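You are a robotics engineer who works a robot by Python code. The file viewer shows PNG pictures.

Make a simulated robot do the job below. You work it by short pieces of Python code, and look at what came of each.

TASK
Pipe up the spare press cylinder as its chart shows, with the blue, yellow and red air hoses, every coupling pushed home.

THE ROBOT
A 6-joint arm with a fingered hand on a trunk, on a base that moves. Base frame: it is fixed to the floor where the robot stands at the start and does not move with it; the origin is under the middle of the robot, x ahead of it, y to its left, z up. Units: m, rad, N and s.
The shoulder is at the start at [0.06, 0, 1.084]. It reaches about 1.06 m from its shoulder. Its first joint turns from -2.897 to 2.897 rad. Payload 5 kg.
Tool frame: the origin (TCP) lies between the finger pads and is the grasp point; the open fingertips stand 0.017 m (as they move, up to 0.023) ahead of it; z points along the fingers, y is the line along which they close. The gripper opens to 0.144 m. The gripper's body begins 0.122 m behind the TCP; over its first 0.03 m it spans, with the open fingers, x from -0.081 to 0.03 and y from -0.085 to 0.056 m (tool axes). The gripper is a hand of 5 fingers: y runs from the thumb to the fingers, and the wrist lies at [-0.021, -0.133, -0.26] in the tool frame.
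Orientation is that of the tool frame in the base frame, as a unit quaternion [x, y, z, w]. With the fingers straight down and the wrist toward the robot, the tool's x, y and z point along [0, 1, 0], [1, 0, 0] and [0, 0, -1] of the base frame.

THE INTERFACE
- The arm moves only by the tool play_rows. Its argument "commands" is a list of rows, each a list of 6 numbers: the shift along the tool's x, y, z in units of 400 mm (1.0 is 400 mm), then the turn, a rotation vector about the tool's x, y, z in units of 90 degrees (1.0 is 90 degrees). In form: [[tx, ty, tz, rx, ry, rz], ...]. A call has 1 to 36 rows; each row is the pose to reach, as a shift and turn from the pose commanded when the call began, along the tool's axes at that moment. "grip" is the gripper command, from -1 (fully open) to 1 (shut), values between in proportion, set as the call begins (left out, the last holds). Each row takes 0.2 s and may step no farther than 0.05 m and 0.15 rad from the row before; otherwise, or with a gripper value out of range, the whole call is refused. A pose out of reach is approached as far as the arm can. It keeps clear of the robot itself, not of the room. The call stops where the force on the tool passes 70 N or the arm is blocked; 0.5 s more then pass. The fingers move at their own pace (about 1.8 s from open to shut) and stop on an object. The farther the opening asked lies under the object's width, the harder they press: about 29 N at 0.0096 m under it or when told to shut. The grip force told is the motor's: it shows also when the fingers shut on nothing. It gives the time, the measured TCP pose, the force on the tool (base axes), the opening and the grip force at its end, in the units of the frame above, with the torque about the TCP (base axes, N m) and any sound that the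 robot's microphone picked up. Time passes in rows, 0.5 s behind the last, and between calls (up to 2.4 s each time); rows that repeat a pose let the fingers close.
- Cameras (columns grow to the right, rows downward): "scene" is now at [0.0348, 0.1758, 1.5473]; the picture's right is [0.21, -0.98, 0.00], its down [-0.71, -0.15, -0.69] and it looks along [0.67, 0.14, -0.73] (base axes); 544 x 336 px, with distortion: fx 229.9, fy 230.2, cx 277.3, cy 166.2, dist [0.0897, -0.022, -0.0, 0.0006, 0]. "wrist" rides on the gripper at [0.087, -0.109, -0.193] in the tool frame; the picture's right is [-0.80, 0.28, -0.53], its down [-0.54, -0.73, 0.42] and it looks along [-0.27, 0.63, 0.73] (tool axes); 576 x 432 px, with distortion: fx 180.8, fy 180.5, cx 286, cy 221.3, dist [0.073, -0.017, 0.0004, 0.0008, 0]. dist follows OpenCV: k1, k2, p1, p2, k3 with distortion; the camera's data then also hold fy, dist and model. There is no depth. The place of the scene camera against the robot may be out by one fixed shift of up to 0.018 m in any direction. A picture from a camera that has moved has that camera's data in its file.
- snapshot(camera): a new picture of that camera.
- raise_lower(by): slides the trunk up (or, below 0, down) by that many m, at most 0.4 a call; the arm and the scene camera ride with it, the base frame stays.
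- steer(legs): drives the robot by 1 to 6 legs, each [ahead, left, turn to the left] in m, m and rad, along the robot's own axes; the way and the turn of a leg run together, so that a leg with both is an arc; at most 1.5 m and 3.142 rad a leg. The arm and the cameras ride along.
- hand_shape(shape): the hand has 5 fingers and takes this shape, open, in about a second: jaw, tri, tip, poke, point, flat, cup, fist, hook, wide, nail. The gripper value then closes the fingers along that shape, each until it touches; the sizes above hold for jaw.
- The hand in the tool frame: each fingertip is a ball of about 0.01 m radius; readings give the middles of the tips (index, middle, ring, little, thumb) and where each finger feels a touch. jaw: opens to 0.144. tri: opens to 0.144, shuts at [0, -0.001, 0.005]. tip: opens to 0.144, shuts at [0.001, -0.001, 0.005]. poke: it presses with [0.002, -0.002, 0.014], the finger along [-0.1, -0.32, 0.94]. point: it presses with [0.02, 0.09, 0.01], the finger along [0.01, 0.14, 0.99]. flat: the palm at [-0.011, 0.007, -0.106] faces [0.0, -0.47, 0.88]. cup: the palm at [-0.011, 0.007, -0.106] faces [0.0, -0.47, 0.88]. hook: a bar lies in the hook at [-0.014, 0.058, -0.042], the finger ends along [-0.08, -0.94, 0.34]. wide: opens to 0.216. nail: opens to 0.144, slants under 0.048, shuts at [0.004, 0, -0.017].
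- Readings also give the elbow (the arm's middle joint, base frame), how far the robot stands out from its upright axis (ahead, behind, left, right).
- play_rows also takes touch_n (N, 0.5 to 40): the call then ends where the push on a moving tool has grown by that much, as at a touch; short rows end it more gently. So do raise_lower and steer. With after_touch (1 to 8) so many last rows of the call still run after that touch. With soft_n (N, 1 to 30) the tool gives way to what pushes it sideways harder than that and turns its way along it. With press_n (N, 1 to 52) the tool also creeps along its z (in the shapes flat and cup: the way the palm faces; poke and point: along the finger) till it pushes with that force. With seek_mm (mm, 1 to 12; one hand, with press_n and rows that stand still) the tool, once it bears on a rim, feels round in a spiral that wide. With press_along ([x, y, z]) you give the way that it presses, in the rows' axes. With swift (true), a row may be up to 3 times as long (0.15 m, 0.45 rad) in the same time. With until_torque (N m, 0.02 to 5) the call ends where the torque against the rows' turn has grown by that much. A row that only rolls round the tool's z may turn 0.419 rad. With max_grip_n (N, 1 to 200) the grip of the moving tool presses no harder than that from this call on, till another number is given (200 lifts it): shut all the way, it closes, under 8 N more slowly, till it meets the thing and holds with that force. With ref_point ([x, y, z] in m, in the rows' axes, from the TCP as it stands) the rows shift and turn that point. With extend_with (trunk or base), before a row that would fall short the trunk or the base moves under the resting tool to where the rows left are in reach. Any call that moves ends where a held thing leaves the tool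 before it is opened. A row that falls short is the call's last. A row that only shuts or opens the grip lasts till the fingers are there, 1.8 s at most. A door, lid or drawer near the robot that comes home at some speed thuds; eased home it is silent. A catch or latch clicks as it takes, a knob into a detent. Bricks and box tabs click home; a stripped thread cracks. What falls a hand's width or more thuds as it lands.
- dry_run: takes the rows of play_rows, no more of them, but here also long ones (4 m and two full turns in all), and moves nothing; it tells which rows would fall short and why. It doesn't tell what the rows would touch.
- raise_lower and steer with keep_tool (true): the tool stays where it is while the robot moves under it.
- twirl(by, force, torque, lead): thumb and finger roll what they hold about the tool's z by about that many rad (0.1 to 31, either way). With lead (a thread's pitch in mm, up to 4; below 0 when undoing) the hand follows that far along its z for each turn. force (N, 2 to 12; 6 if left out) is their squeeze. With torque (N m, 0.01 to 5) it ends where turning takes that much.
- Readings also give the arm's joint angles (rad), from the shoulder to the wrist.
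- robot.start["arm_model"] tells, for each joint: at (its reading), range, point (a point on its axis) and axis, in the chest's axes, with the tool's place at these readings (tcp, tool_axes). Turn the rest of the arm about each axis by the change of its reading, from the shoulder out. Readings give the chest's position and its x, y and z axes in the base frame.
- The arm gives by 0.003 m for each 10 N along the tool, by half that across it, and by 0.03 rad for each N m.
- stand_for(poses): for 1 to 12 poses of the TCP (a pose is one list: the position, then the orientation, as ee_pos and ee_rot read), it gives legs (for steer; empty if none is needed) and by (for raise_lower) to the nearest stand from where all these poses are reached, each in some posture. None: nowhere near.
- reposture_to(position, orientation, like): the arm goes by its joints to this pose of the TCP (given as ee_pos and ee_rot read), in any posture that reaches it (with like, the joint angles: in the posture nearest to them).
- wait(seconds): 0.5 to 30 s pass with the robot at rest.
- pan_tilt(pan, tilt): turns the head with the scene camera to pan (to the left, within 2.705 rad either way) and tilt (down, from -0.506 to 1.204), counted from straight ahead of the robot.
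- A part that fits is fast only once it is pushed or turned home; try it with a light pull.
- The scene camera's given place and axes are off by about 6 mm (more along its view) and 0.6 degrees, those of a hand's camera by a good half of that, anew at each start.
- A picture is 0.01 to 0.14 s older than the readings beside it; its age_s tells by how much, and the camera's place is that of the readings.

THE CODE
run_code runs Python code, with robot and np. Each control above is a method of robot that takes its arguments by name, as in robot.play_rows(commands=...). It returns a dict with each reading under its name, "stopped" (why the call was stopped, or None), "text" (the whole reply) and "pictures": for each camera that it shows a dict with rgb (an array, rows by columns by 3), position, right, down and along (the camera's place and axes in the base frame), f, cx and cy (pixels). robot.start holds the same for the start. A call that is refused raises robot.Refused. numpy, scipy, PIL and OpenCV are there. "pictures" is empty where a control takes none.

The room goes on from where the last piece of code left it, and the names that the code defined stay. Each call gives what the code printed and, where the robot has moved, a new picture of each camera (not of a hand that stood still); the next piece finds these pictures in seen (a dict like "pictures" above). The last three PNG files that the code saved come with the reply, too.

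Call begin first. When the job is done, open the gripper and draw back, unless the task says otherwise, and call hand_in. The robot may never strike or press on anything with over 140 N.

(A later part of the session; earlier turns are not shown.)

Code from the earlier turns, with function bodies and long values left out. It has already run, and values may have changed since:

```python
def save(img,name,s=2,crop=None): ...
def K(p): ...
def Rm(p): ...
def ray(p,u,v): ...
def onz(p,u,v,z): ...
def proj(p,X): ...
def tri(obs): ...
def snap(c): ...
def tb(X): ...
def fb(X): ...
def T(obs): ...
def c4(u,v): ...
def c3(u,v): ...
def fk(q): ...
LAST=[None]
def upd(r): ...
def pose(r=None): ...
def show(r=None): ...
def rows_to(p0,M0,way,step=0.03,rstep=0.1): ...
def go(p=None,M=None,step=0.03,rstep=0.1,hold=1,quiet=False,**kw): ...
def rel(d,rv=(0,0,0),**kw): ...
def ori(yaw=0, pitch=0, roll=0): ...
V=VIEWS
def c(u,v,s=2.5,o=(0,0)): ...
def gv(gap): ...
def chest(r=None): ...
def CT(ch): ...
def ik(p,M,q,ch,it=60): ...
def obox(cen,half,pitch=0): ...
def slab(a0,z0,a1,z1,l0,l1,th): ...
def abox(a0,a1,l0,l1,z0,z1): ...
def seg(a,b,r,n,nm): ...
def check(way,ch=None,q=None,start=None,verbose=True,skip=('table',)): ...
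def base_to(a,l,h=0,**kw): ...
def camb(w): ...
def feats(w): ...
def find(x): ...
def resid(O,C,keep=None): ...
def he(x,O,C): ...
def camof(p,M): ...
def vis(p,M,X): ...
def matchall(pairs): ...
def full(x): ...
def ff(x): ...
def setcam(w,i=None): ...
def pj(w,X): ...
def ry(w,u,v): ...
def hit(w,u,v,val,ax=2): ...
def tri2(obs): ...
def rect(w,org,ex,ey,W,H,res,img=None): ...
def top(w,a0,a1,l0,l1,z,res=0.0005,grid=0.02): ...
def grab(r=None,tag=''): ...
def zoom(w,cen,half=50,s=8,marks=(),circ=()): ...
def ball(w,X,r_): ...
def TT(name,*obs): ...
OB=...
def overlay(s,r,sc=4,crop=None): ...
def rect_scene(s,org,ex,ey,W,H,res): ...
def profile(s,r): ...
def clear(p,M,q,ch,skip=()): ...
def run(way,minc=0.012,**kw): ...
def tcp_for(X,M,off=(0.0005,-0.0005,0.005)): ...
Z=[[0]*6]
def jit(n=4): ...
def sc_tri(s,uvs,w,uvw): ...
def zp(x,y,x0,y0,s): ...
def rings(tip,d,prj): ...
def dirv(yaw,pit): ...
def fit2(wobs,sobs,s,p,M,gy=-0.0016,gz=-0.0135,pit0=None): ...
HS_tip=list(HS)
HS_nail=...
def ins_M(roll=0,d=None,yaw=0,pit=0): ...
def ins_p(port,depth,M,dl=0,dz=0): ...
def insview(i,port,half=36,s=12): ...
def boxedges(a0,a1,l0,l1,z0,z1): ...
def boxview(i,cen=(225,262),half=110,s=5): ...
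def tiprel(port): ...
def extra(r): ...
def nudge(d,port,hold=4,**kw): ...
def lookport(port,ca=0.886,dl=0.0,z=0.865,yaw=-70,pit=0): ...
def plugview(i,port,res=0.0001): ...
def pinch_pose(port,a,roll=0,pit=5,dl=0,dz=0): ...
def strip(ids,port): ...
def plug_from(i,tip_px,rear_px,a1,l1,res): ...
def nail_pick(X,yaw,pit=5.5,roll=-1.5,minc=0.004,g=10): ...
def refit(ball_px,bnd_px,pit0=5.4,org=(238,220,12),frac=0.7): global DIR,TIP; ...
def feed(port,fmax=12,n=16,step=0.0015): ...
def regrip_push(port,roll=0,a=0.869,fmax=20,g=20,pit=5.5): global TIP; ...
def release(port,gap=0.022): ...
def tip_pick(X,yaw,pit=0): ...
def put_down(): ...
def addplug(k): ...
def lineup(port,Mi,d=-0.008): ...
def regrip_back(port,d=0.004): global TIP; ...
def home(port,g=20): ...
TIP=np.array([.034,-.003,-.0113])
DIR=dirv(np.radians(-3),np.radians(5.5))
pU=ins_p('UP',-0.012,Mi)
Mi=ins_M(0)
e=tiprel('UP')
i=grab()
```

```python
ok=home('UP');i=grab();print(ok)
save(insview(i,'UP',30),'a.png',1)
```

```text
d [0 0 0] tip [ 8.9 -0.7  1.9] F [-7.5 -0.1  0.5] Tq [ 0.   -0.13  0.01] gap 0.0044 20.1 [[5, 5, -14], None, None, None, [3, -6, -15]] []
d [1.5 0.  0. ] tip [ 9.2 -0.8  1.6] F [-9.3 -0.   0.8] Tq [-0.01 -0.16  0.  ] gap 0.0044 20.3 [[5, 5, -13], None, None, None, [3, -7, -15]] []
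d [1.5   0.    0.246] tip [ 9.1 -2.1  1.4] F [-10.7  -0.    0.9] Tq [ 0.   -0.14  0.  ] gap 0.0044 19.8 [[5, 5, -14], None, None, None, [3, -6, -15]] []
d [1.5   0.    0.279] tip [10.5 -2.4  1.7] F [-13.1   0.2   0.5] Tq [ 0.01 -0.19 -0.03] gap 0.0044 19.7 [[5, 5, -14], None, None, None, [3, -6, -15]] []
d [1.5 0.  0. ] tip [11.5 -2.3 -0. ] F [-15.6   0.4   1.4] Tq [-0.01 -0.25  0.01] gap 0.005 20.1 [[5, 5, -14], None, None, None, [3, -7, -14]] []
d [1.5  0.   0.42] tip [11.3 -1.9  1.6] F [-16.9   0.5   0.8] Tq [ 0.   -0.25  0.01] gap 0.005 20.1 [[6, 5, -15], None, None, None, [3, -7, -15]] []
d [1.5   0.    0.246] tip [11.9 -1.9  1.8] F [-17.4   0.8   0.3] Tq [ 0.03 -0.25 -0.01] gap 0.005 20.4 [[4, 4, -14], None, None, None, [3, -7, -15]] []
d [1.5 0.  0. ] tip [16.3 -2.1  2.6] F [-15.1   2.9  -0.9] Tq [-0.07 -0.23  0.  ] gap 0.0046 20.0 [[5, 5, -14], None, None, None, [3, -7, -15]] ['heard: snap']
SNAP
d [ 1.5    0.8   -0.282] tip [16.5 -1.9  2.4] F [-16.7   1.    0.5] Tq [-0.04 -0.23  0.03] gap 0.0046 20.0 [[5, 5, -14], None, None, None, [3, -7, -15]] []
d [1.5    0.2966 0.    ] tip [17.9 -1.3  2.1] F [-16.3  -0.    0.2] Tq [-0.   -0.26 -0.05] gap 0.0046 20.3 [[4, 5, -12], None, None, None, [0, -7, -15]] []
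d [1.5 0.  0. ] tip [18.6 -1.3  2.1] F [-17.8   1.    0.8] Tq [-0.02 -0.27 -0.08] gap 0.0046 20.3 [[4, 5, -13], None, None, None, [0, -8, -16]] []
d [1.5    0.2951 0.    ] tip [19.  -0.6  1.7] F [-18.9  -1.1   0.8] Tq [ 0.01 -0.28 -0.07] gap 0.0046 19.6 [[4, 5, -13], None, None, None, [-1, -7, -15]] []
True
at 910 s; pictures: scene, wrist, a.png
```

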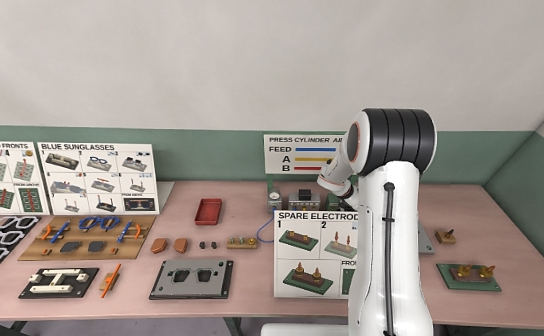

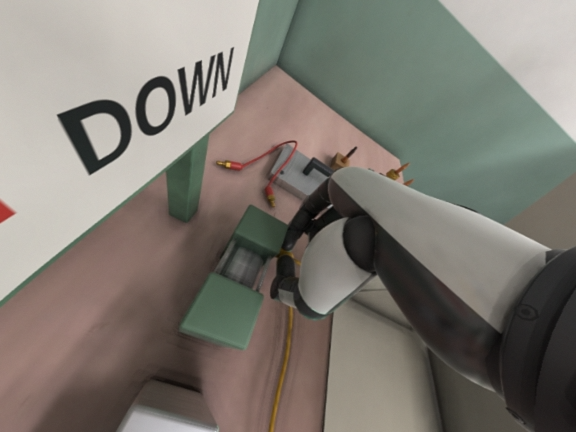

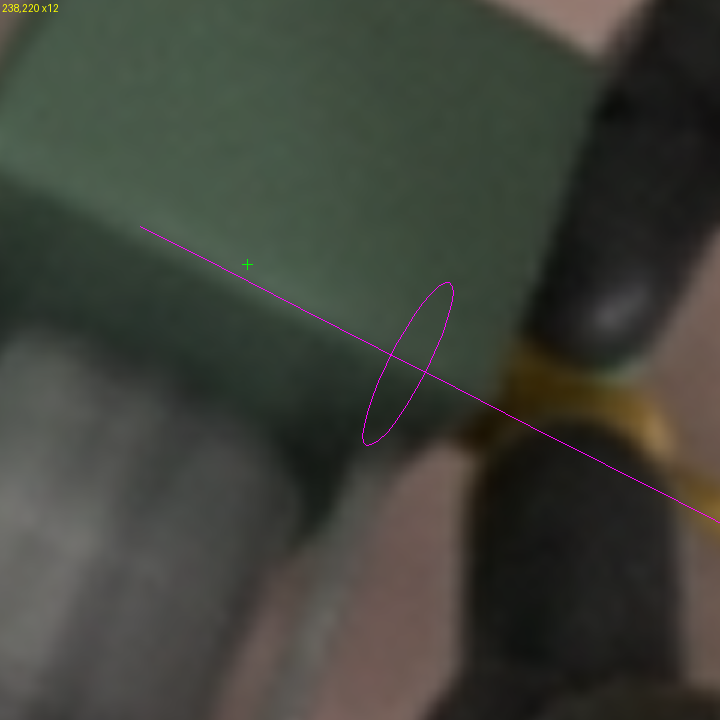

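```python
release('UP',0.022)
rel([-0.008,0,0],step=0.003);rel([-0.008,0,0.045],step=0.008)
addplug('UP')
p,M=lookport('UP',z=0.89,dl=0.02);check([(p,M)])
run([(p,M)],step=0.015,hold=3);i=grab()
save(plugview(i,'UP'),'a.png',1)
```

```text
d [0 0 0] tip [19.  -0.5  1.7] F [-18.8  -1.4   0.5] Tq [-0.02 -0.3  -0.04] gap 0.0046 20.2 [[4, 5, -12], None, None, None, [-1, -8, -14]] []
d [-5.  0.  0.] tip [18.6 -0.3  2.2] F [-10.8  -1.    1. ] Tq [-0.03 -0.18 -0.06] gap 0.0041 14.9 [[4, 6, -12], None, None, None, [-1, -8, -14]] []
d [-4.3296  0.      0.    ] tip [19.2 -1.3  3.5] F [-1.9 -1.7 -0.5] Tq [-0.01 -0.04 -0.02] gap 0.004 10.0 [[4, 5, -12], None, None, None, [0, -7, -14]] []
t 916.3 p [ 0.8732 -0.1193  0.8396] x [ 0.995 -0.014  0.096] y [-0.013 -1.    -0.005] F [-0.8 -0.6 -0.4] Tq [-0.01 -0.01  0.  ] gap 0.0227 0.0 q [ 0.06  0.66  0.    1.93 -1.3   0.87  2.22]  
t 917.2 p [ 0.8656 -0.1181  0.8397] x [ 0.995 -0.014  0.096] y [-0.013 -1.    -0.005] F [0.3 0.4 0.1] Tq [-0.01 -0.01  0.  ] gap 0.0227 0.0 q [ 0.06  0.65  0.    1.95 -1.31  0.86  2.24]  
t 918.9 p [ 0.8564 -0.1177  0.8843] x [ 0.995 -0.014  0.096] y [-0.013 -1.    -0.005] F [ 0.1 -0.4 -0.1] Tq [-0.    0.01  0.  ] gap 0.0227 0.1 q [ 0.06  0.54  0.    2.   -1.25  0.9   2.14]  
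[ 0.8454 -0.2268  0.89  ] err 0.000 q [ 0.32  0.51  0.    2.01 -1.4   0.6   1.83] min|q6| 0.60 worst [(0.031, 'el', 'palm'), (0.07, 'cyl', 'thumb')] end [(0.031, 'el', 'palm'), (0.07, 'cyl', 'thumb')]
t 921.2 p [ 0.8451 -0.2282  0.8889] x [0.939 0.345 0.004] y [ 0.345 -0.939  0.   ] F [-0.1  0.4 -0.2] Tq [-0.04  0.01  0.01] gap 0.0227 0.1 q [ 0.34  0.5   0.    2.03 -1.42  0.59  1.86]
at 921 s; pictures: scene, wrist, a.png
```

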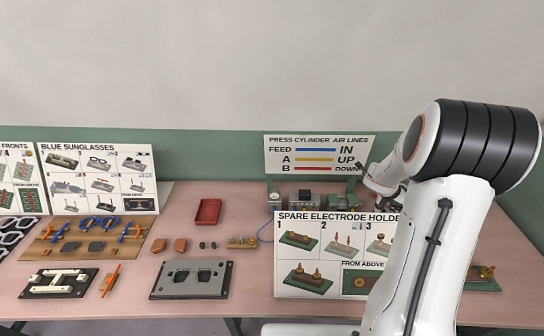

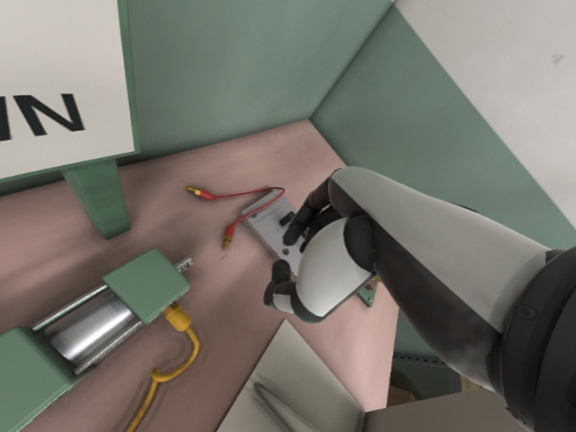

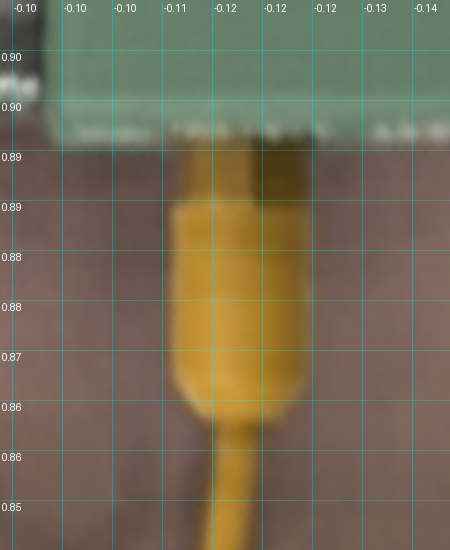

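```python
iA=i
M=ori(-75,0,0)
run([(np.array([0.85,-0.2,0.95]),M)],step=0.015,hold=3);iB=grab()
run([(np.array([0.855,-0.10,0.94]),M)],step=0.015,hold=3);iC=grab()
run([(np.array([0.85,-0.04,0.95]),ori(-85,0,0))],step=0.015,hold=3);iD=grab()
save(np.vstack([top(V[k],0.74,0.92,-0.16,0.2,0.83,0.0004) for k in (iB,iC,iD)]),'a.png',1)
save(np.hstack([top(V[k],0.86,1.06,-0.42,-0.16,0.8065,0.0004) for k in (iA,iB)]),'b.png',1)
```

```text
t 922.9 p [ 0.851  -0.2011  0.9498] x [ 0.966  0.26  -0.001] y [ 0.26  -0.966  0.002] F [-0.4  0.1  0.2] Tq [-0.01 -0.04  0.  ] gap 0.0227 0.0 q [ 0.26  0.39  0.    2.   -1.22  0.78  1.66]  
t 925.0 p [ 0.8545 -0.098   0.9399] x [ 0.967  0.253 -0.003] y [ 0.253 -0.967  0.005] F [0.4 1.  0.2] Tq [ 0.04 -0.01 -0.03] gap 0.0227 0.0 q [ 0.04  0.39  0.    2.04 -1.21  0.9   1.78]  
t 926.5 p [ 0.8514 -0.0401  0.9512] x [0.996 0.088 0.002] y [ 0.088 -0.996 -0.005] F [-0.1  0.6  0.7] Tq [ 0.04 -0.04 -0.03] gap 0.0227 0.0 q [-0.09  0.4   0.    1.97 -1.13  1.12  1.84]
at 927 s; pictures: scene, wrist, a.png, b.png
```

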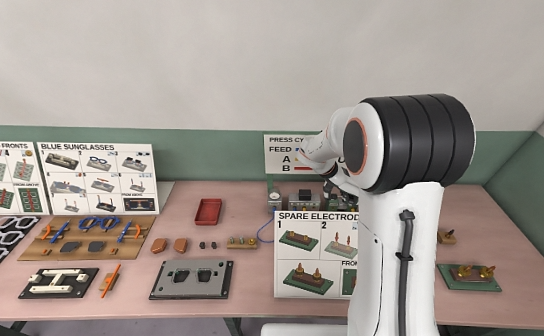

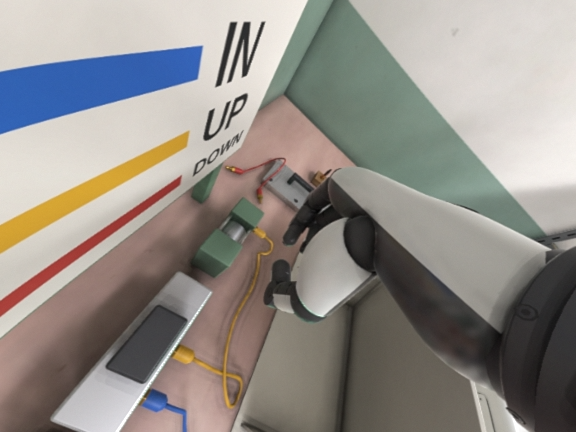

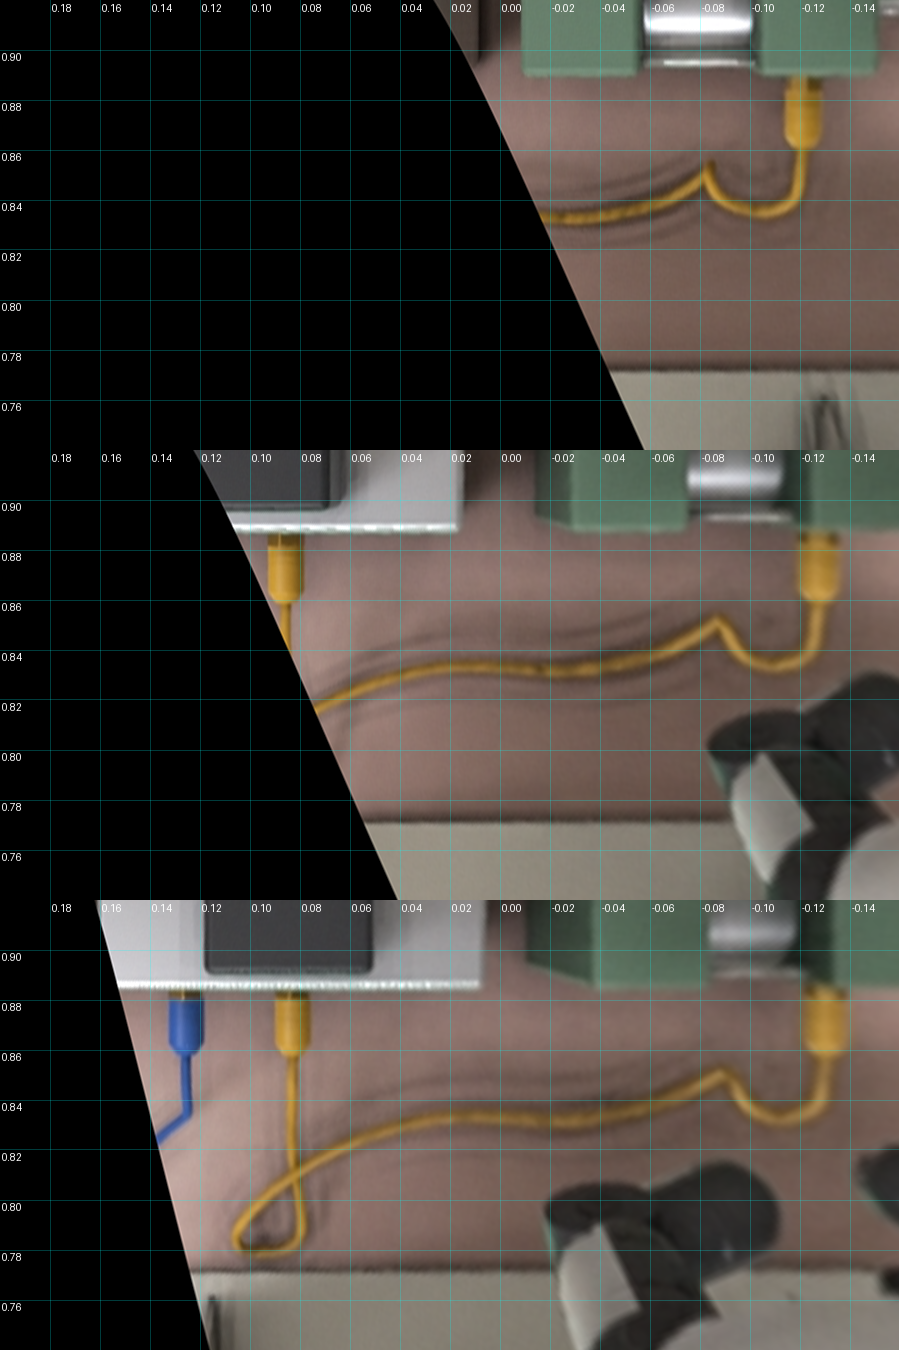

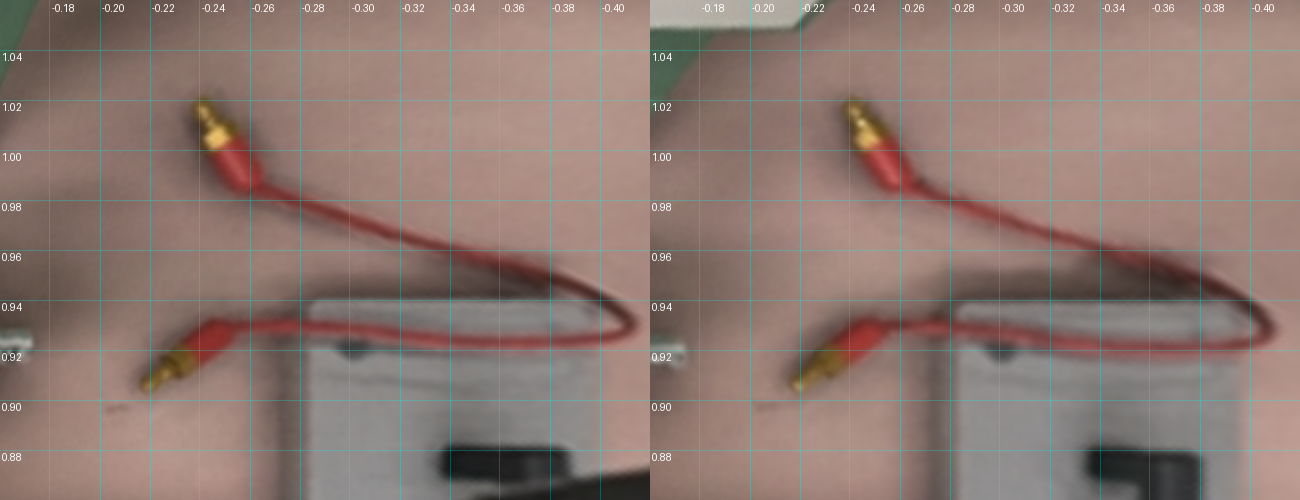

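```python
print(OB['plate'],OB['rod'],OB['air'],OB['legR'])
def trypick(X,ang,ch,pit=5.5,roll=-1.5,q=None):
    M=ori(ang-90,pit,roll);pg=np.array(X)-M@np.array([0.0040,-0.001,-0.013])
    q=np.array(LAST[0]['joint angles']) if q is None else q
    p0,M0=pose()
    hi=np.array([0.87,-0.35,1.05])
    q1,_=check([(hi,M0),(hi,M)],ch=ch,verbose=False,q=q)
    print('ang',ang,'ch',ch[:2],_)
    return check([(pg+[0,0,0.06],M),(pg,M)],ch=ch,q=q1,start=(hi,M))
ch=chest()
for b in [(0.27,-0.25),(0.27,-0.1),(0.3,-0.35)]:
    c=ch.copy();c[:2]=b
    trypick([0.923,-0.242,0.8065],127,c)
c[:2]=(0.3,-0.2)
trypick([0.995,-0.255,0.8065],33,c)
```

```text
(array([ 0.8325, -0.3295,  0.8035]), array([0.1055, 0.0565, 0.0135]), array([[1., 0., 0.],
       [0., 1., 0.],
       [0., 0., 1.]])) (array([ 0.9165, -0.1475,  0.845 ]), array([0.0085, 0.0175, 0.015 ]), array([[1., 0., 0.],
       [0., 1., 0.],
       [0., 0., 1.]])) (array([0.995, 0.046, 1.056]), array([0.01 , 0.204, 0.104]), array([[1., 0., 0.],
       [0., 1., 0.],
       [0., 0., 1.]])) (array([ 1.006 , -0.1325,  0.875 ]), array([0.009 , 0.0105, 0.085 ]), array([[1., 0., 0.],
       [0., 1., 0.],
       [0., 0., 1.]]))
ang 127 ch [ 0.27 -0.25] [(np.float64(2.590624410344961e-06), 0.033), (np.float64(8.609446913897691e-05), 0.101)]
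[ 0.9257 -0.2434  0.8532] err 0.000 q [ 0.22  0.7   0.    1.83  1.09  0.68 -2.1 ] min|q6| 0.68 worst [(0.041, 'handle', 'thumb'), (0.044, 'air', 'index1')] end [(0.041, 'handle', 'thumb'), (0.044, 'air', 'index1')]
[ 0.9257 -0.2434  0.7932] err 0.000 q [ 0.22  0.83  0.    1.79  1.24  0.65 -2.26] min|q6| 0.65 worst [(-0.012, 'plate', 'thumb'), (0.026, 'handle', 'thumb')] end [(-0.012, 'plate', 'thumb'), (0.026, 'handle', 'thumb')]
ang 127 ch [ 0.27 -0.1 ] [(np.float64(1.989111388891909e-06), 0.033), (np.float64(8.181722745393704e-05), 0.101)]
[ 0.9257 -0.2434  0.8532] err 0.000 q [ 0.48  0.8   0.    1.64  0.8   0.89 -2.12] min|q6| 0.89 worst [(0.041, 'handle', 'thumb'), (0.044, 'air', 'index1')] end [(0.041, 'handle', 'thumb'), (0.044, 'air', 'index1')]
[ 0.9257 -0.2434  0.7932] err 0.000 q [ 0.48  0.92  0.    1.6   0.89  0.84 -2.22] min|q6| 0.84 worst [(-0.012, 'plate', 'thumb'), (0.026, 'handle', 'thumb')] end [(-0.012, 'plate', 'thumb'), (0.026, 'handle', 'thumb')]
ang 127 ch [ 0.3  -0.35] [(np.float64(2.1969983745131623e-06), 0.033), (np.float64(9.877739237081731e-05), 0.101)]
[ 0.9257 -0.2434  0.8532] err 0.000 q [ 0.03  0.62  0.    1.98  1.37  0.54 -2.16] min|q6| 0.54 worst [(0.041, 'handle', 'thumb'), (0.044, 'air', 'index1')] end [(0.041, 'handle', 'thumb'), (0.044, 'air', 'index1')]
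[ 0.9257 -0.2434  0.7932] err 0.000 q [ 0.03  0.76  0.    1.94  1.58  0.55 -2.39] min|q6| 0.54 worst [(-0.012, 'plate', 'thumb'), (0.026, 'handle', 'thumb')] end [(-0.012, 'plate', 'thumb'), (0.026, 'handle', 'thumb')]
ang 33 ch [ 0.3 -0.2] [(np.float64(1.593560835120113e-06), 0.033), (np.float64(9.220909311720056e-06), 0.102)]
[ 0.9934 -0.2576  0.8532] err 0.000 q [-0.06  0.69  0.    1.85 -1.47  0.64  2.07] min|q6| 0.62 worst [(-0.022, 'air', 'cam'), (0.042, 'wall', 'index1')] end [(-0.022, 'air', 'cam'), (0.042, 'wall', 'index1')]
[ 0.9934 -0.2576  0.7932] err 0.000 q [-0.06  0.82  0.    1.81 -1.62  0.62  2.25] min|q6| 0.62 worst [(-0.022, 'air', 'cam'), (0.042, 'wall', 'index1')] end [(-0.022, 'air', 'cam'), (0.017, 'legR', 'cam')]
at 927 s; pictures: none, as the robot has not moved
```

```python
c=ch.copy();c[:2]=(0.27,-0.2)
for X_,an in [([0.915,-0.22,0.8065],105),([0.905,-0.22,0.8065],112),([0.925,-0.225,0.8065],100)]:
    trypick(X_,an,c)
HS=HS_tip
M=ori(37,0,0);pg=tcp_for(np.array([0.923,-0.242,0.8065]),M,(0.001,-0.0005,0.0107))
hi=np.array([0.87,-0.35,1.05]);q1,_=check([(hi,pose()[1]),(hi,M)],ch=c)
check([(pg+[0,0,0.06],M),(pg,M)],ch=c,q=q1,start=(hi,M))
HS=HS_nail
```

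```text
ang 105 ch [ 0.27 -0.2 ] [(np.float64(1.6352584486824624e-06), 0.033), (np.float64(6.746727456917882e-05), 0.101)]
[ 0.917  -0.2223  0.8532] err 0.000 q [ 0.22  0.61  0.    2.    1.61  0.43 -2.17] min|q6| 0.43 worst [(0.032, 'el', 'cam'), (0.049, 'air', 'index1')] end [(0.035, 'el', 'cam'), (0.04, 'air', 'index1')]
[ 0.917  -0.2223  0.7932] err 0.000 q [ 0.22  0.75  0.    1.96  1.85  0.46 -2.45] min|q6| 0.44 worst [(0.019, 'plate', 'curl'), (0.043, 'rod', 'index')] end [(0.019, 'plate', 'curl'), (0.043, 'rod', 'index')]
ang 112 ch [ 0.27 -0.2 ] [(np.float64(1.6352584486824624e-06), 0.033), (np.float64(8.460130715121581e-05), 0.101)]
[ 0.9073 -0.222   0.8532] err 0.000 q [ 0.25  0.62  0.    1.99  1.43  0.51 -2.16] min|q6| 0.51 worst [(0.02, 'el', 'cam'), (0.048, 'air', 'index1')] end [(0.023, 'el', 'cam'), (0.033, 'rod', 'index')]
[ 0.9073 -0.222   0.7932] err 0.000 q [ 0.25  0.76  0.    1.95  1.64  0.53 -2.41] min|q6| 0.52 worst [(0.018, 'plate', 'curl'), (0.032, 'rod', 'index')] end [(0.018, 'plate', 'curl'), (0.032, 'rod', 'index')]
ang 100 ch [ 0.27 -0.2 ] [(np.float64(1.6352584486824624e-06), 0.033), (np.float64(8.636943792629226e-05), 0.101)]
[ 0.9268 -0.2275  0.8532] err 0.000 q [ 0.21  0.61  0.    2.    1.73  0.37 -2.18] min|q6| 0.37 worst [(0.044, 'el', 'cam'), (0.055, 'air', 'index1')] end [(0.045, 'air', 'index1'), (0.049, 'el', 'cam')]
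[ 0.9268 -0.2275  0.7932] err 0.000 q [ 0.21  0.76  0.    1.96  1.99  0.41 -2.48] min|q6| 0.39 worst [(0.02, 'plate', 'curl'), (0.041, 'el', 'fore')] end [(0.02, 'plate', 'curl'), (0.041, 'el', 'fore')]
[ 0.87 -0.35  1.05] err 0.000 q [ 0.04  0.3   0.    1.84 -1.09  1.23  1.51] min|q6| 1.23 worst [(0.033, 'air', 'cam'), (0.051, 'el', 'knuck')] end [(0.099, 'air', 'cam'), (0.117, 'wall', 'cam')]
[ 0.87 -0.35  1.05] err 0.000 q [ 0.51  0.31  0.    1.83  0.52  1.03 -1.91] min|q6| 0.34 worst [(0.1, 'air', 'cam'), (0.127, 'wall', 'cam')] end [(0.137, 'wall', 'knuck'), (0.162, 'air', 'index1')]
[ 0.924  -0.2425  0.8772] err 0.000 q [ 0.28  0.62  0.    1.86  1.01  0.63 -2.08] min|q6| 0.63 worst [(0.039, 'el', 'cam'), (0.042, 'air', 'index1')] end [(0.039, 'el', 'cam'), (0.042, 'air', 'index1')]
[ 0.924  -0.2425  0.8172] err 0.000 q [ 0.28  0.75  0.    1.83  1.19  0.6  -2.27] min|q6| 0.60 worst [(0.005, 'plate', 'thumb'), (0.04, 'handle', 'thumb')] end [(0.005, 'plate', 'thumb'), (0.04, 'handle', 'thumb')]
at 927 s; pictures: none, as the robot has not moved
```

```python
run([(np.array([0.85,-0.2,0.97]),pose()[1])],step=0.025)
base_to(0.27,-0.2,keep_tool=True)
run([(np.array([0.87,-0.35,0.98]),ori(-80,0,0))],step=0.025,hold=3);i1=grab()
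M=ori(37,0,0)
run([(np.array([0.88,-0.35,1.05]),ori(-60,0,0)),(np.array([0.88,-0.35,1.05]),M)],step=0.025,rstep=0.08)
r=upd(robot.hand_shape(shape='tip'));HS=HS_tip
r=upd(robot.play_rows(commands=Z*9,grip=gv(0.02)));show()
run([(np.array([0.93,-0.27,0.91]),M)],step=0.02,hold=3);i2=grab()
save(np.hstack([top(V[k],0.87,0.97,-0.30,-0.19,0.8065,0.00015,0.01) for k in (i1,i2)]),'a.png',1)
```

```text
t 928.4 p [ 0.8494 -0.2002  0.9737] x [0.996 0.09  0.004] y [ 0.09  -0.996 -0.009] F [ 0.1  0.1 -0.2] Tq [ 0.   -0.03  0.  ] gap 0.0227 0.1 q [ 0.24  0.39  0.    1.93 -1.14  0.95  1.63]  
base [ 0.2738 -0.1988  1.1726  0.0051]
t 933.8 p [ 0.8503 -0.1957  0.9748] x [0.996 0.09  0.003] y [ 0.09  -0.996 -0.003] F [ 0.  -0.7  0. ] Tq [-0.    0.03  0.02] gap 0.0227 0.0 q [-0.26  0.39  0.    1.93 -1.09  1.27  1.83]  
t 935.9 p [ 0.8704 -0.3506  0.9791] x [ 0.985  0.171 -0.002] y [ 0.171 -0.985 -0.005] F [ 0.2 -0.2  0.4] Tq [ 0.02  0.01 -0.01] gap 0.0227 0.1 q [ 0.06  0.37  0.    1.95 -1.13  1.02  1.66]  
t 942.5 p [ 0.8811 -0.3511  1.0493] x [-0.603  0.798  0.002] y [ 0.798  0.603 -0.002] F [ 0.6  0.7 -1.3] Tq [-0.01 -0.03 -0.02] gap 0.0227 0.1 q [ 0.51  0.32  0.    1.81  0.51  1.04 -1.91]  
t 947.2 p [ 0.8812 -0.351   1.0493] x [-0.601  0.799  0.004] y [ 0.799  0.601 -0.002] F [-0.2 -0.2  0.9] Tq [ 0.    0.   -0.02] gap 0.0202 0.1 q [ 0.51  0.32  0.    1.81  0.51  1.04 -1.9 ]  
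t 949.7 p [ 0.9299 -0.2699  0.9099] x [-0.603  0.798  0.   ] y [0.798 0.603 0.002] F [-0.1  0.1 -0.7] Tq [-0.01 -0.03  0.  ] gap 0.0202 0.1 q [ 0.33  0.58  0.    1.83  0.87  0.71 -2.02]
at 950 s; pictures: scene, wrist, a.png
```

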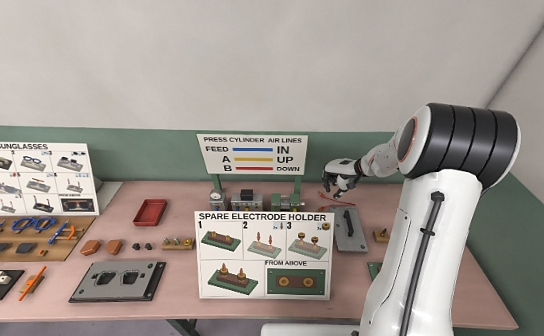

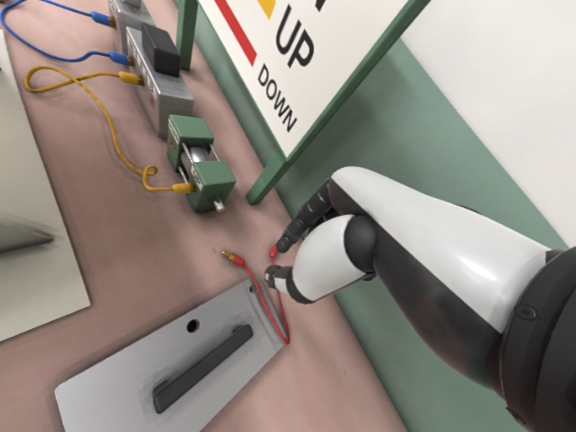

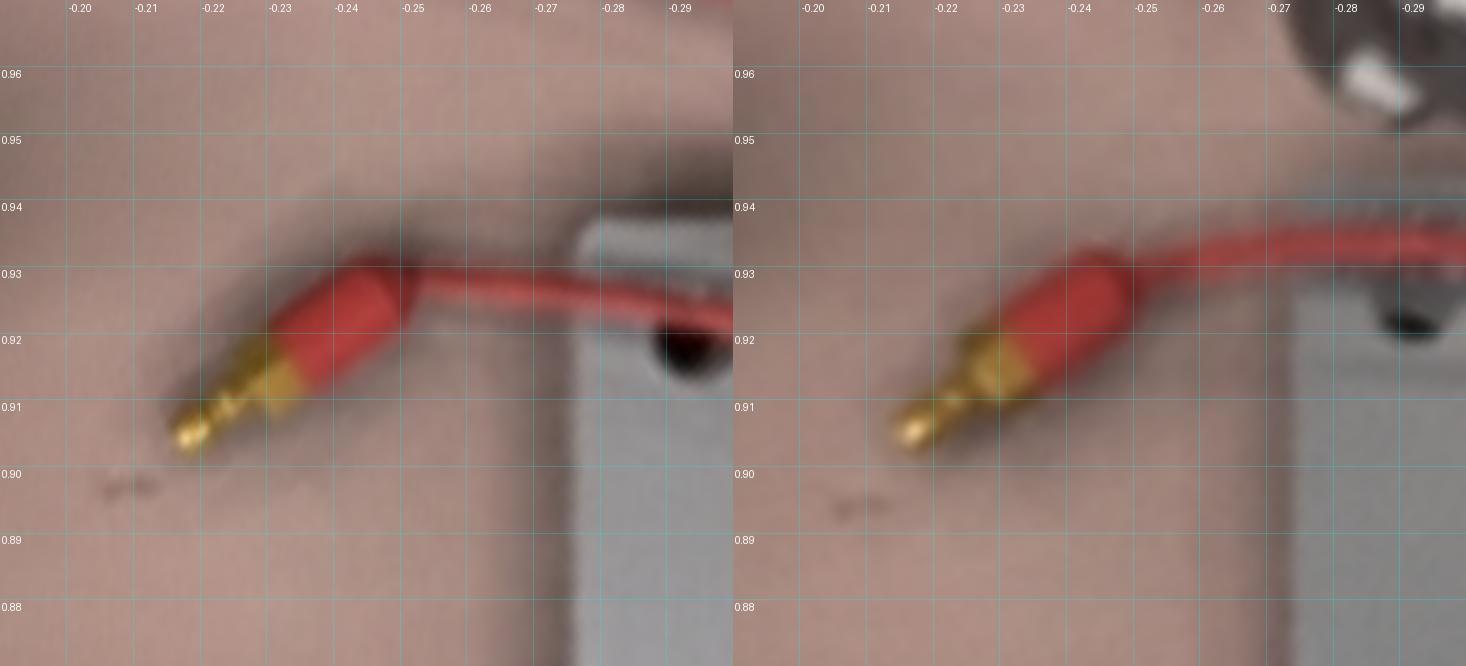

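```python
X1,ang1=plug_from(i1,(170,447),(412,275),0.97,-0.19,0.00015)
X2,ang2=plug_from(i2,(896-733,441),(1138-733,270),0.97,-0.19,0.00015)
X=(X1+X2)/2;ang=(ang1+ang2)/2
tip_pick(X,ang-90)
```

```text
len 0.04453459329554952 grip at [ 0.9214 -0.2414] ang 125.4030755818533
len 0.04444786271577072 grip at [ 0.9222 -0.2404] ang 125.24546960214937
t 952.0 p [ 0.9195 -0.2436  0.8366] x [-0.578  0.816  0.   ] y [0.816 0.578 0.   ] F [-0.1 -0.4 -0.4] Tq [ 0.01 -0.01  0.04] gap 0.0202 0.1 q [ 0.28  0.68  0.    1.89  1.19  0.58 -2.24]  
t 954.8 p [ 0.9258 -0.2396  0.818 ] x [-0.578  0.816  0.   ] y [0.816 0.578 0.   ] F [ 0.5 -0.3  0.8] Tq [ 0.04 -0.03 -0.01] gap 0.0199 0.0 q [ 0.27  0.73  0.    1.87  1.25  0.57 -2.28] STOP stopped in row 12: the force on the tool changed by as much as was asked; the commanded pose now lies on the row's line, as far along as the tool got
t 957.6 p [ 0.9257 -0.2397  0.8184] x [-0.582  0.814  0.002] y [0.814 0.582 0.004] F [-0.4  0.1  3.8] Tq [ 0.05 -0.02 -0.01] gap 0.0036 4.9 q [ 0.28  0.73  0.    1.87  1.25  0.58 -2.3 ]  
   > touch: [[0.0023, 0.0074, 0.0104], -, -, -, [0.0006, -0.007, 0.0086]]
t 958.5 p [ 0.9244 -0.2387  0.8233] x [-0.582  0.814  0.   ] y [0.814 0.582 0.002] F [-1.1  0.1  0.5] Tq [-0.01 -0.    0.03] gap 0.0039 5.2 q [ 0.28  0.72  0.    1.87  1.23  0.58 -2.28]  
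   > touch: [[0.0009, 0.0052, 0.0087], -, -, -, [0.0006, -0.0072, 0.0088]]
at 959 s; pictures: scene, wrist, a.png
```

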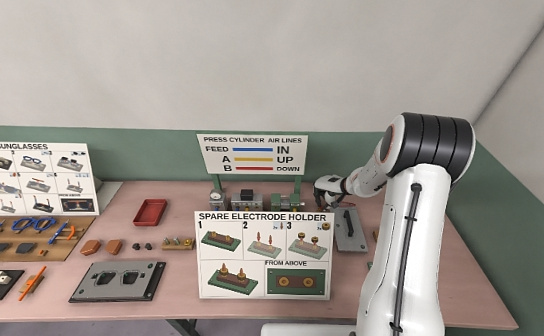

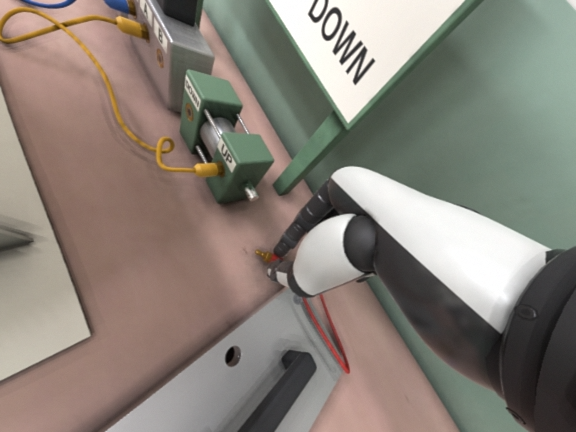

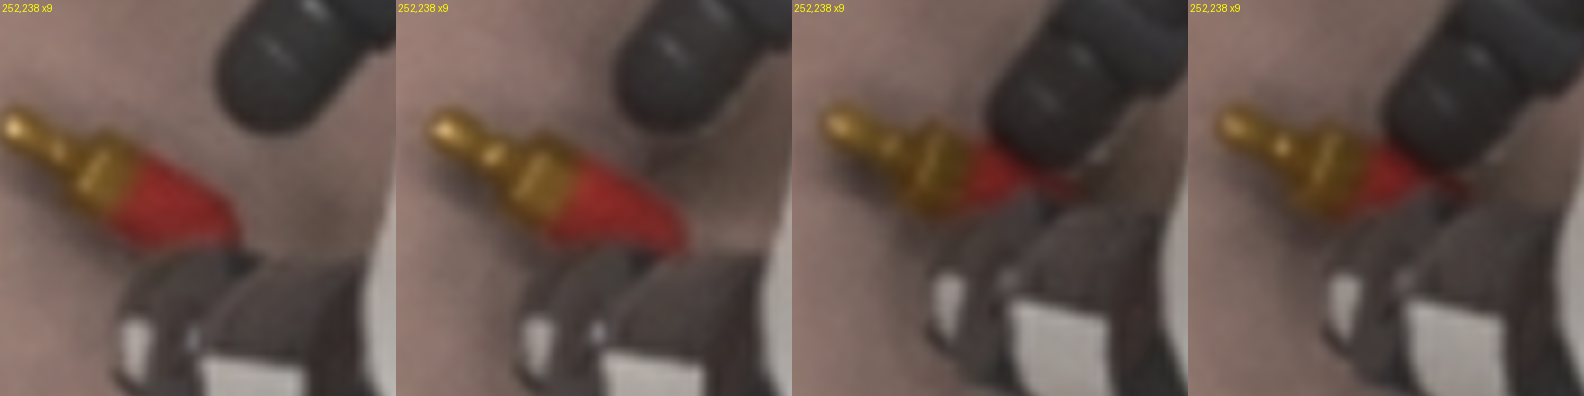

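```python
M=ori(18,0,0)
run([(np.array([0.918,-0.216,0.8235]),M)],step=0.005,rstep=0.05,hold=2,minc=0.004)
put_down()
run([(np.array([0.925,-0.26,0.90]),ori(25,0,0))],step=0.015,hold=3);i1=grab()
run([(np.array([0.935,-0.32,0.93]),ori(25,0,0))],step=0.015,hold=3);i2=grab()
save(np.hstack([top(V[k],0.87,0.97,-0.28,-0.17,0.8065,0.00015,0.01) for k in (i1,i2)]),'a.png',1)
```

```text
t 960.4 p [ 0.9181 -0.2168  0.8235] x [-0.311  0.95  -0.003] y [ 0.95   0.311 -0.003] F [-0.5  1.5 -0.5] Tq [-0.    0.01  0.02] gap 0.0039 4.7 q [ 0.18  0.65  0.    2.01  1.83  0.35 -2.43]  
   > touch: [[0.0004, 0.005, 0.0094], -, -, -, [0.0007, -0.0068, 0.0086]]
t 962.0 p [ 0.9171 -0.2151  0.8191] x [-0.305  0.952  0.005] y [ 0.952  0.305 -0.003] F [-0.5 -1.1  1.1] Tq [-0.03 -0.    0.02] gap 0.0042 5.0 q [ 0.18  0.66  0.    2.01  1.86  0.36 -2.45] STOP stopped in row 5: the force on the tool changed by as much as was asked; the commanded pose now lies on the row's line, as far along as the tool got
   > touch: [[0.0015, 0.0046, 0.009], -, -, -, [0.0006, -0.0066, 0.0089]]
t 963.9 p [ 0.9171 -0.2151  0.8188] x [-0.305  0.952  0.005] y [ 0.952  0.305 -0.003] F [-0.5  0.2  0.2] Tq [-0.01 -0.02  0.01] gap 0.0227 0.1 q [ 0.18  0.66  0.    2.01  1.86  0.36 -2.46]  
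t 965.4 p [ 0.9157 -0.2165  0.8888] x [-0.303  0.953  0.004] y [ 0.953  0.303 -0.001] F [-0.8 -0.2  0.7] Tq [-0.01 -0.03 -0.01] gap 0.0227 0.0 q [ 0.18  0.5   0.    2.04  1.44  0.33 -2.  ]  
t 966.8 p [ 0.9275 -0.2597  0.8995] x [-0.425  0.905 -0.003] y [0.905 0.425 0.005] F [-0.5 -0.2 -0.1] Tq [-0.02 -0.01 -0.01] gap 0.0227 0.0 q [ 0.29  0.53  0.    1.94  1.13  0.5  -1.96]  
t 968.5 p [ 0.9332 -0.32    0.931 ] x [-0.423  0.906 -0.   ] y [ 0.906  0.423 -0.002] F [0.1 0.2 0. ] Tq [-0.    0.01  0.01] gap 0.0227 0.1 q [ 0.39  0.52  0.    1.84  0.87  0.63 -1.83]
at 969 s; pictures: scene, wrist, a.png
```

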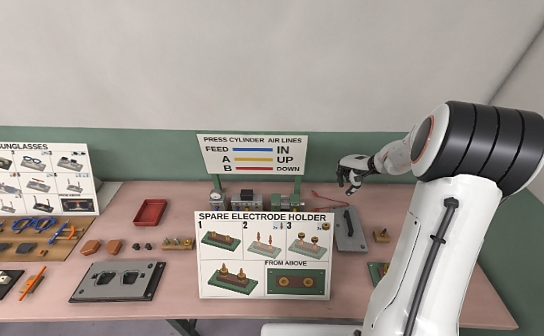

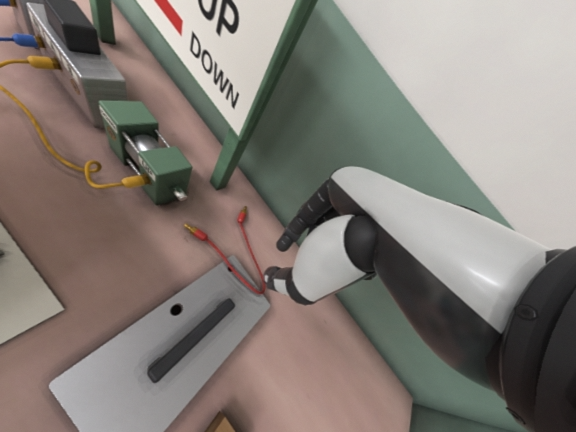

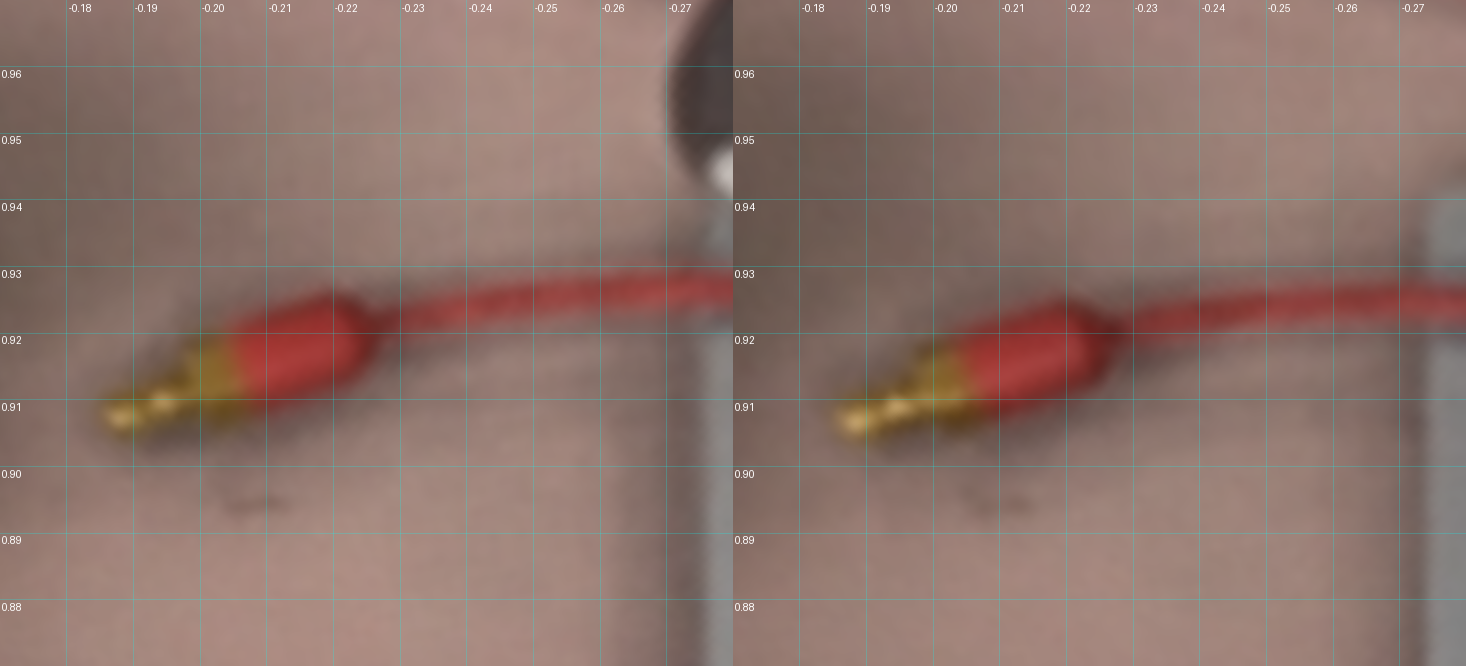

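```python
X1,ang1=plug_from(i1,(99,423),(380,327),0.97,-0.17,0.00015)
X2,ang2=plug_from(i2,(833-733,428),(1118-733,332),0.97,-0.17,0.00015)
X=(X1+X2)/2;ang=(ang1+ang2)/2
M=ori(ang-90,5.5,-1.5)
run([(np.array([0.92,-0.27,0.95]),M)],step=0.02)
r=upd(robot.hand_shape(shape='nail'));HS=HS_nail
r=upd(robot.play_rows(commands=Z*9,grip=gv(0.024)));show()
i=nail_pick(X,ang-90)
```

```text
len 0.04454191845890788 grip at [ 0.9168 -0.2149] ang 108.8620659978511
len 0.04511011527362797 grip at [ 0.916  -0.2154] ang 108.61569200733113
t 969.5 p [ 0.9203 -0.2687  0.949 ] x [-0.324  0.942  0.094] y [0.946 0.323 0.023] F [-0.8 -1.3  1.1] Tq [-0.03 -0.   -0.01] gap 0.0227 0.0 q [ 0.34  0.44  0.    1.95  0.98  0.59 -1.73]  
t 974.5 p [ 0.9205 -0.269   0.9489] x [-0.325  0.941  0.096] y [0.946 0.325 0.022] F [-0.  -1.2  0.8] Tq [-0.04 -0.01  0.01] gap 0.0245 0.1 q [ 0.34  0.44  0.    1.95  0.98  0.59 -1.73]  
t 980.5 p [ 0.917  -0.2184  0.7945] x [-0.318  0.943  0.095] y [0.948 0.317 0.026] F [-0.5 -0.8  1.9] Tq [-0.02  0.01  0.04] gap 0.0244 0.0 q [ 0.23  0.75  0.    1.96  1.76  0.49 -2.44] STOP stopped in row 10: the force on the tool changed by as much as was asked; the commanded pose now lies on the row's line, as far along as the tool got
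   > touch: [-, -, -, -, [-0.0019, -0.0138, -0.007]]
t 983.5 p [ 0.9197 -0.2192  0.794 ] x [-0.326  0.941  0.095] y [0.946 0.324 0.027] F [-0.8  0.3  2.2] Tq [ 0.01 -0.03  0.02] gap 0.0088 4.9 q [ 0.24  0.76  0.    1.96  1.74  0.49 -2.43]  
   > touch: [[0.0045, 0.0045, -0.0121], -, -, -, [0.003, -0.0088, -0.0147]]
t 985.5 p [ 0.9169 -0.2186  0.8055] x [-0.325  0.941  0.092] y [0.946 0.325 0.025] F [-0.8  0.3 -0.9] Tq [-0.01 -0.01 -0.02] gap 0.0072 9.6 q [ 0.24  0.73  0.    1.97  1.7   0.49 -2.38]  
   > touch: [[0.0045, 0.0054, -0.0139], -, -, -, [0.0027, -0.0079, -0.0152]]
at 985 s; pictures: scene, wrist, a.png
```

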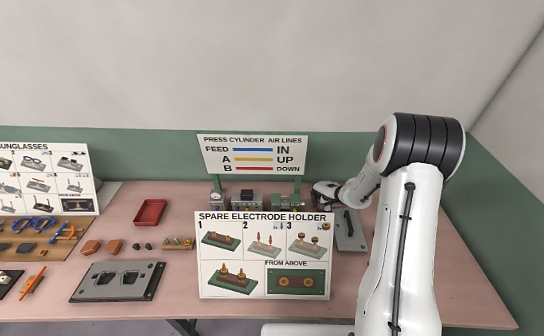

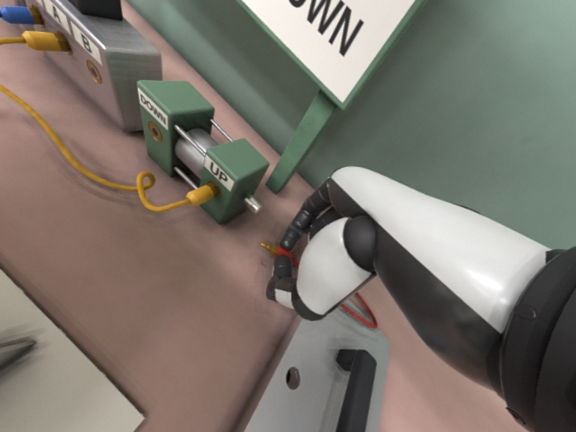

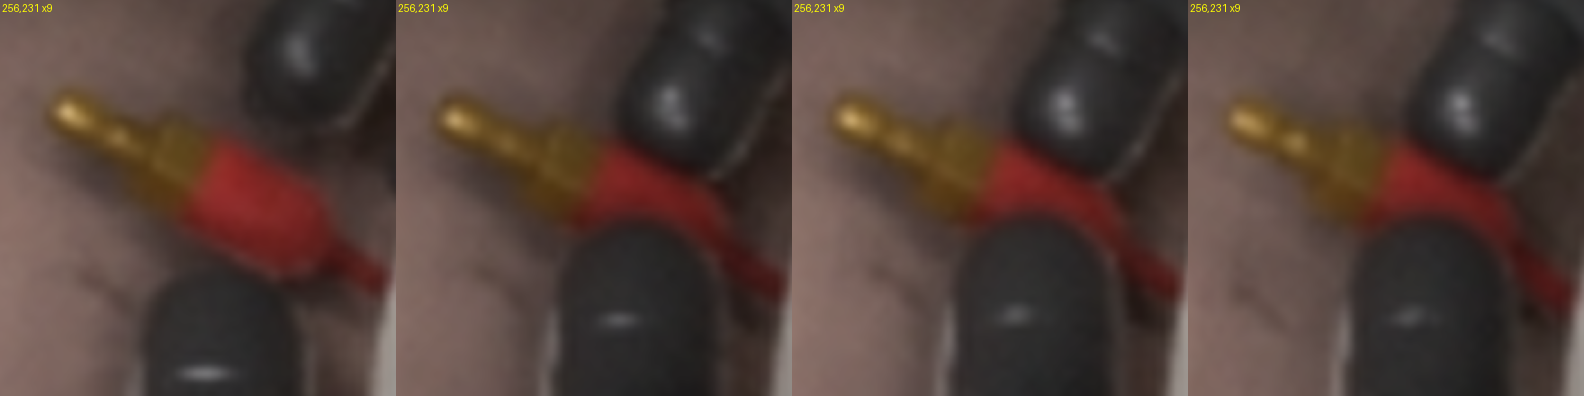

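```python
M=pose()[1]
way=[(np.array([0.925,-0.23,0.87]),M),(np.array([0.955,-0.255,0.97]),M),(np.array([0.965,-0.255,1.08]),M),(np.array([0.965,-0.255,1.19]),M)]
check(way)
run(way[:3],step=0.012,hold=2);ia=grab();sa=snap('scene')
run(way[3:],step=0.008,hold=4);ib=grab();sb=snap('scene')
save(np.hstack([sa['rgb'][90:260,270:420],sb['rgb'][90:260,270:420]]),'a.png',5)
```

```text
[ 0.925 -0.23   0.87 ] err 0.000 q [ 0.25  0.59  0.    1.96  1.38  0.48 -2.05] min|q6| 0.47 worst [(0.036, 'plate', 'thumb'), (0.039, 'rod', 'index')] end [(0.039, 'air', 'index1'), (0.042, 'el', 'cam')]
[ 0.955 -0.255  0.97 ] err 0.000 q [ 0.28  0.47  0.    1.84  0.86  0.6  -1.56] min|q6| 0.49 worst [(0.04, 'air', 'index1'), (0.053, 'el', 'cam')] end [(0.06, 'air', 'index1'), (0.062, 'wall', 'index1')]
[ 0.965 -0.255  1.08 ] err 0.000 q [ 0.28  0.34  0.    1.73  0.53  0.78 -1.27] min|q6| 0.63 worst [(0.052, 'wall', 'index1'), (0.061, 'air', 'index1')] end [(0.052, 'wall', 'index1'), (0.061, 'air', 'index1')]
[ 0.965 -0.255  1.19 ] err 0.000 q [ 0.28  0.25  0.    1.56  0.3   1.02 -1.12] min|q6| 0.82 worst [(0.052, 'wall', 'index1'), (0.061, 'air', 'index1')] end [(0.052, 'wall', 'index1'), (0.084, 'air', 'index')]
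t 992.2 p [ 0.9661 -0.2551  1.0794] x [-0.325  0.941  0.092] y [0.946 0.325 0.025] F [-0.2 -0.2 -0.7] Tq [0.04 0.01 0.01] gap 0.0071 9.6 q [ 0.28  0.33  0.    1.74  0.54  0.78 -1.28]  
   > touch: [[0.0033, 0.0056, -0.0137], -, -, -, [0.0036, -0.0082, -0.0146]]
t 996.4 p [ 0.9642 -0.2541  1.1893] x [-0.325  0.941  0.092] y [0.946 0.325 0.025] F [ 0.5 -0.1 -0.9] Tq [-0.01  0.02 -0.01] gap 0.0071 9.7 q [ 0.28  0.24  0.    1.58  0.31  1.02 -1.13]  
   > touch: [[0.0043, 0.0055, -0.0136], -, -, -, [0.0033, -0.0078, -0.0149]]
at 997 s; pictures: scene, wrist, a.png
```

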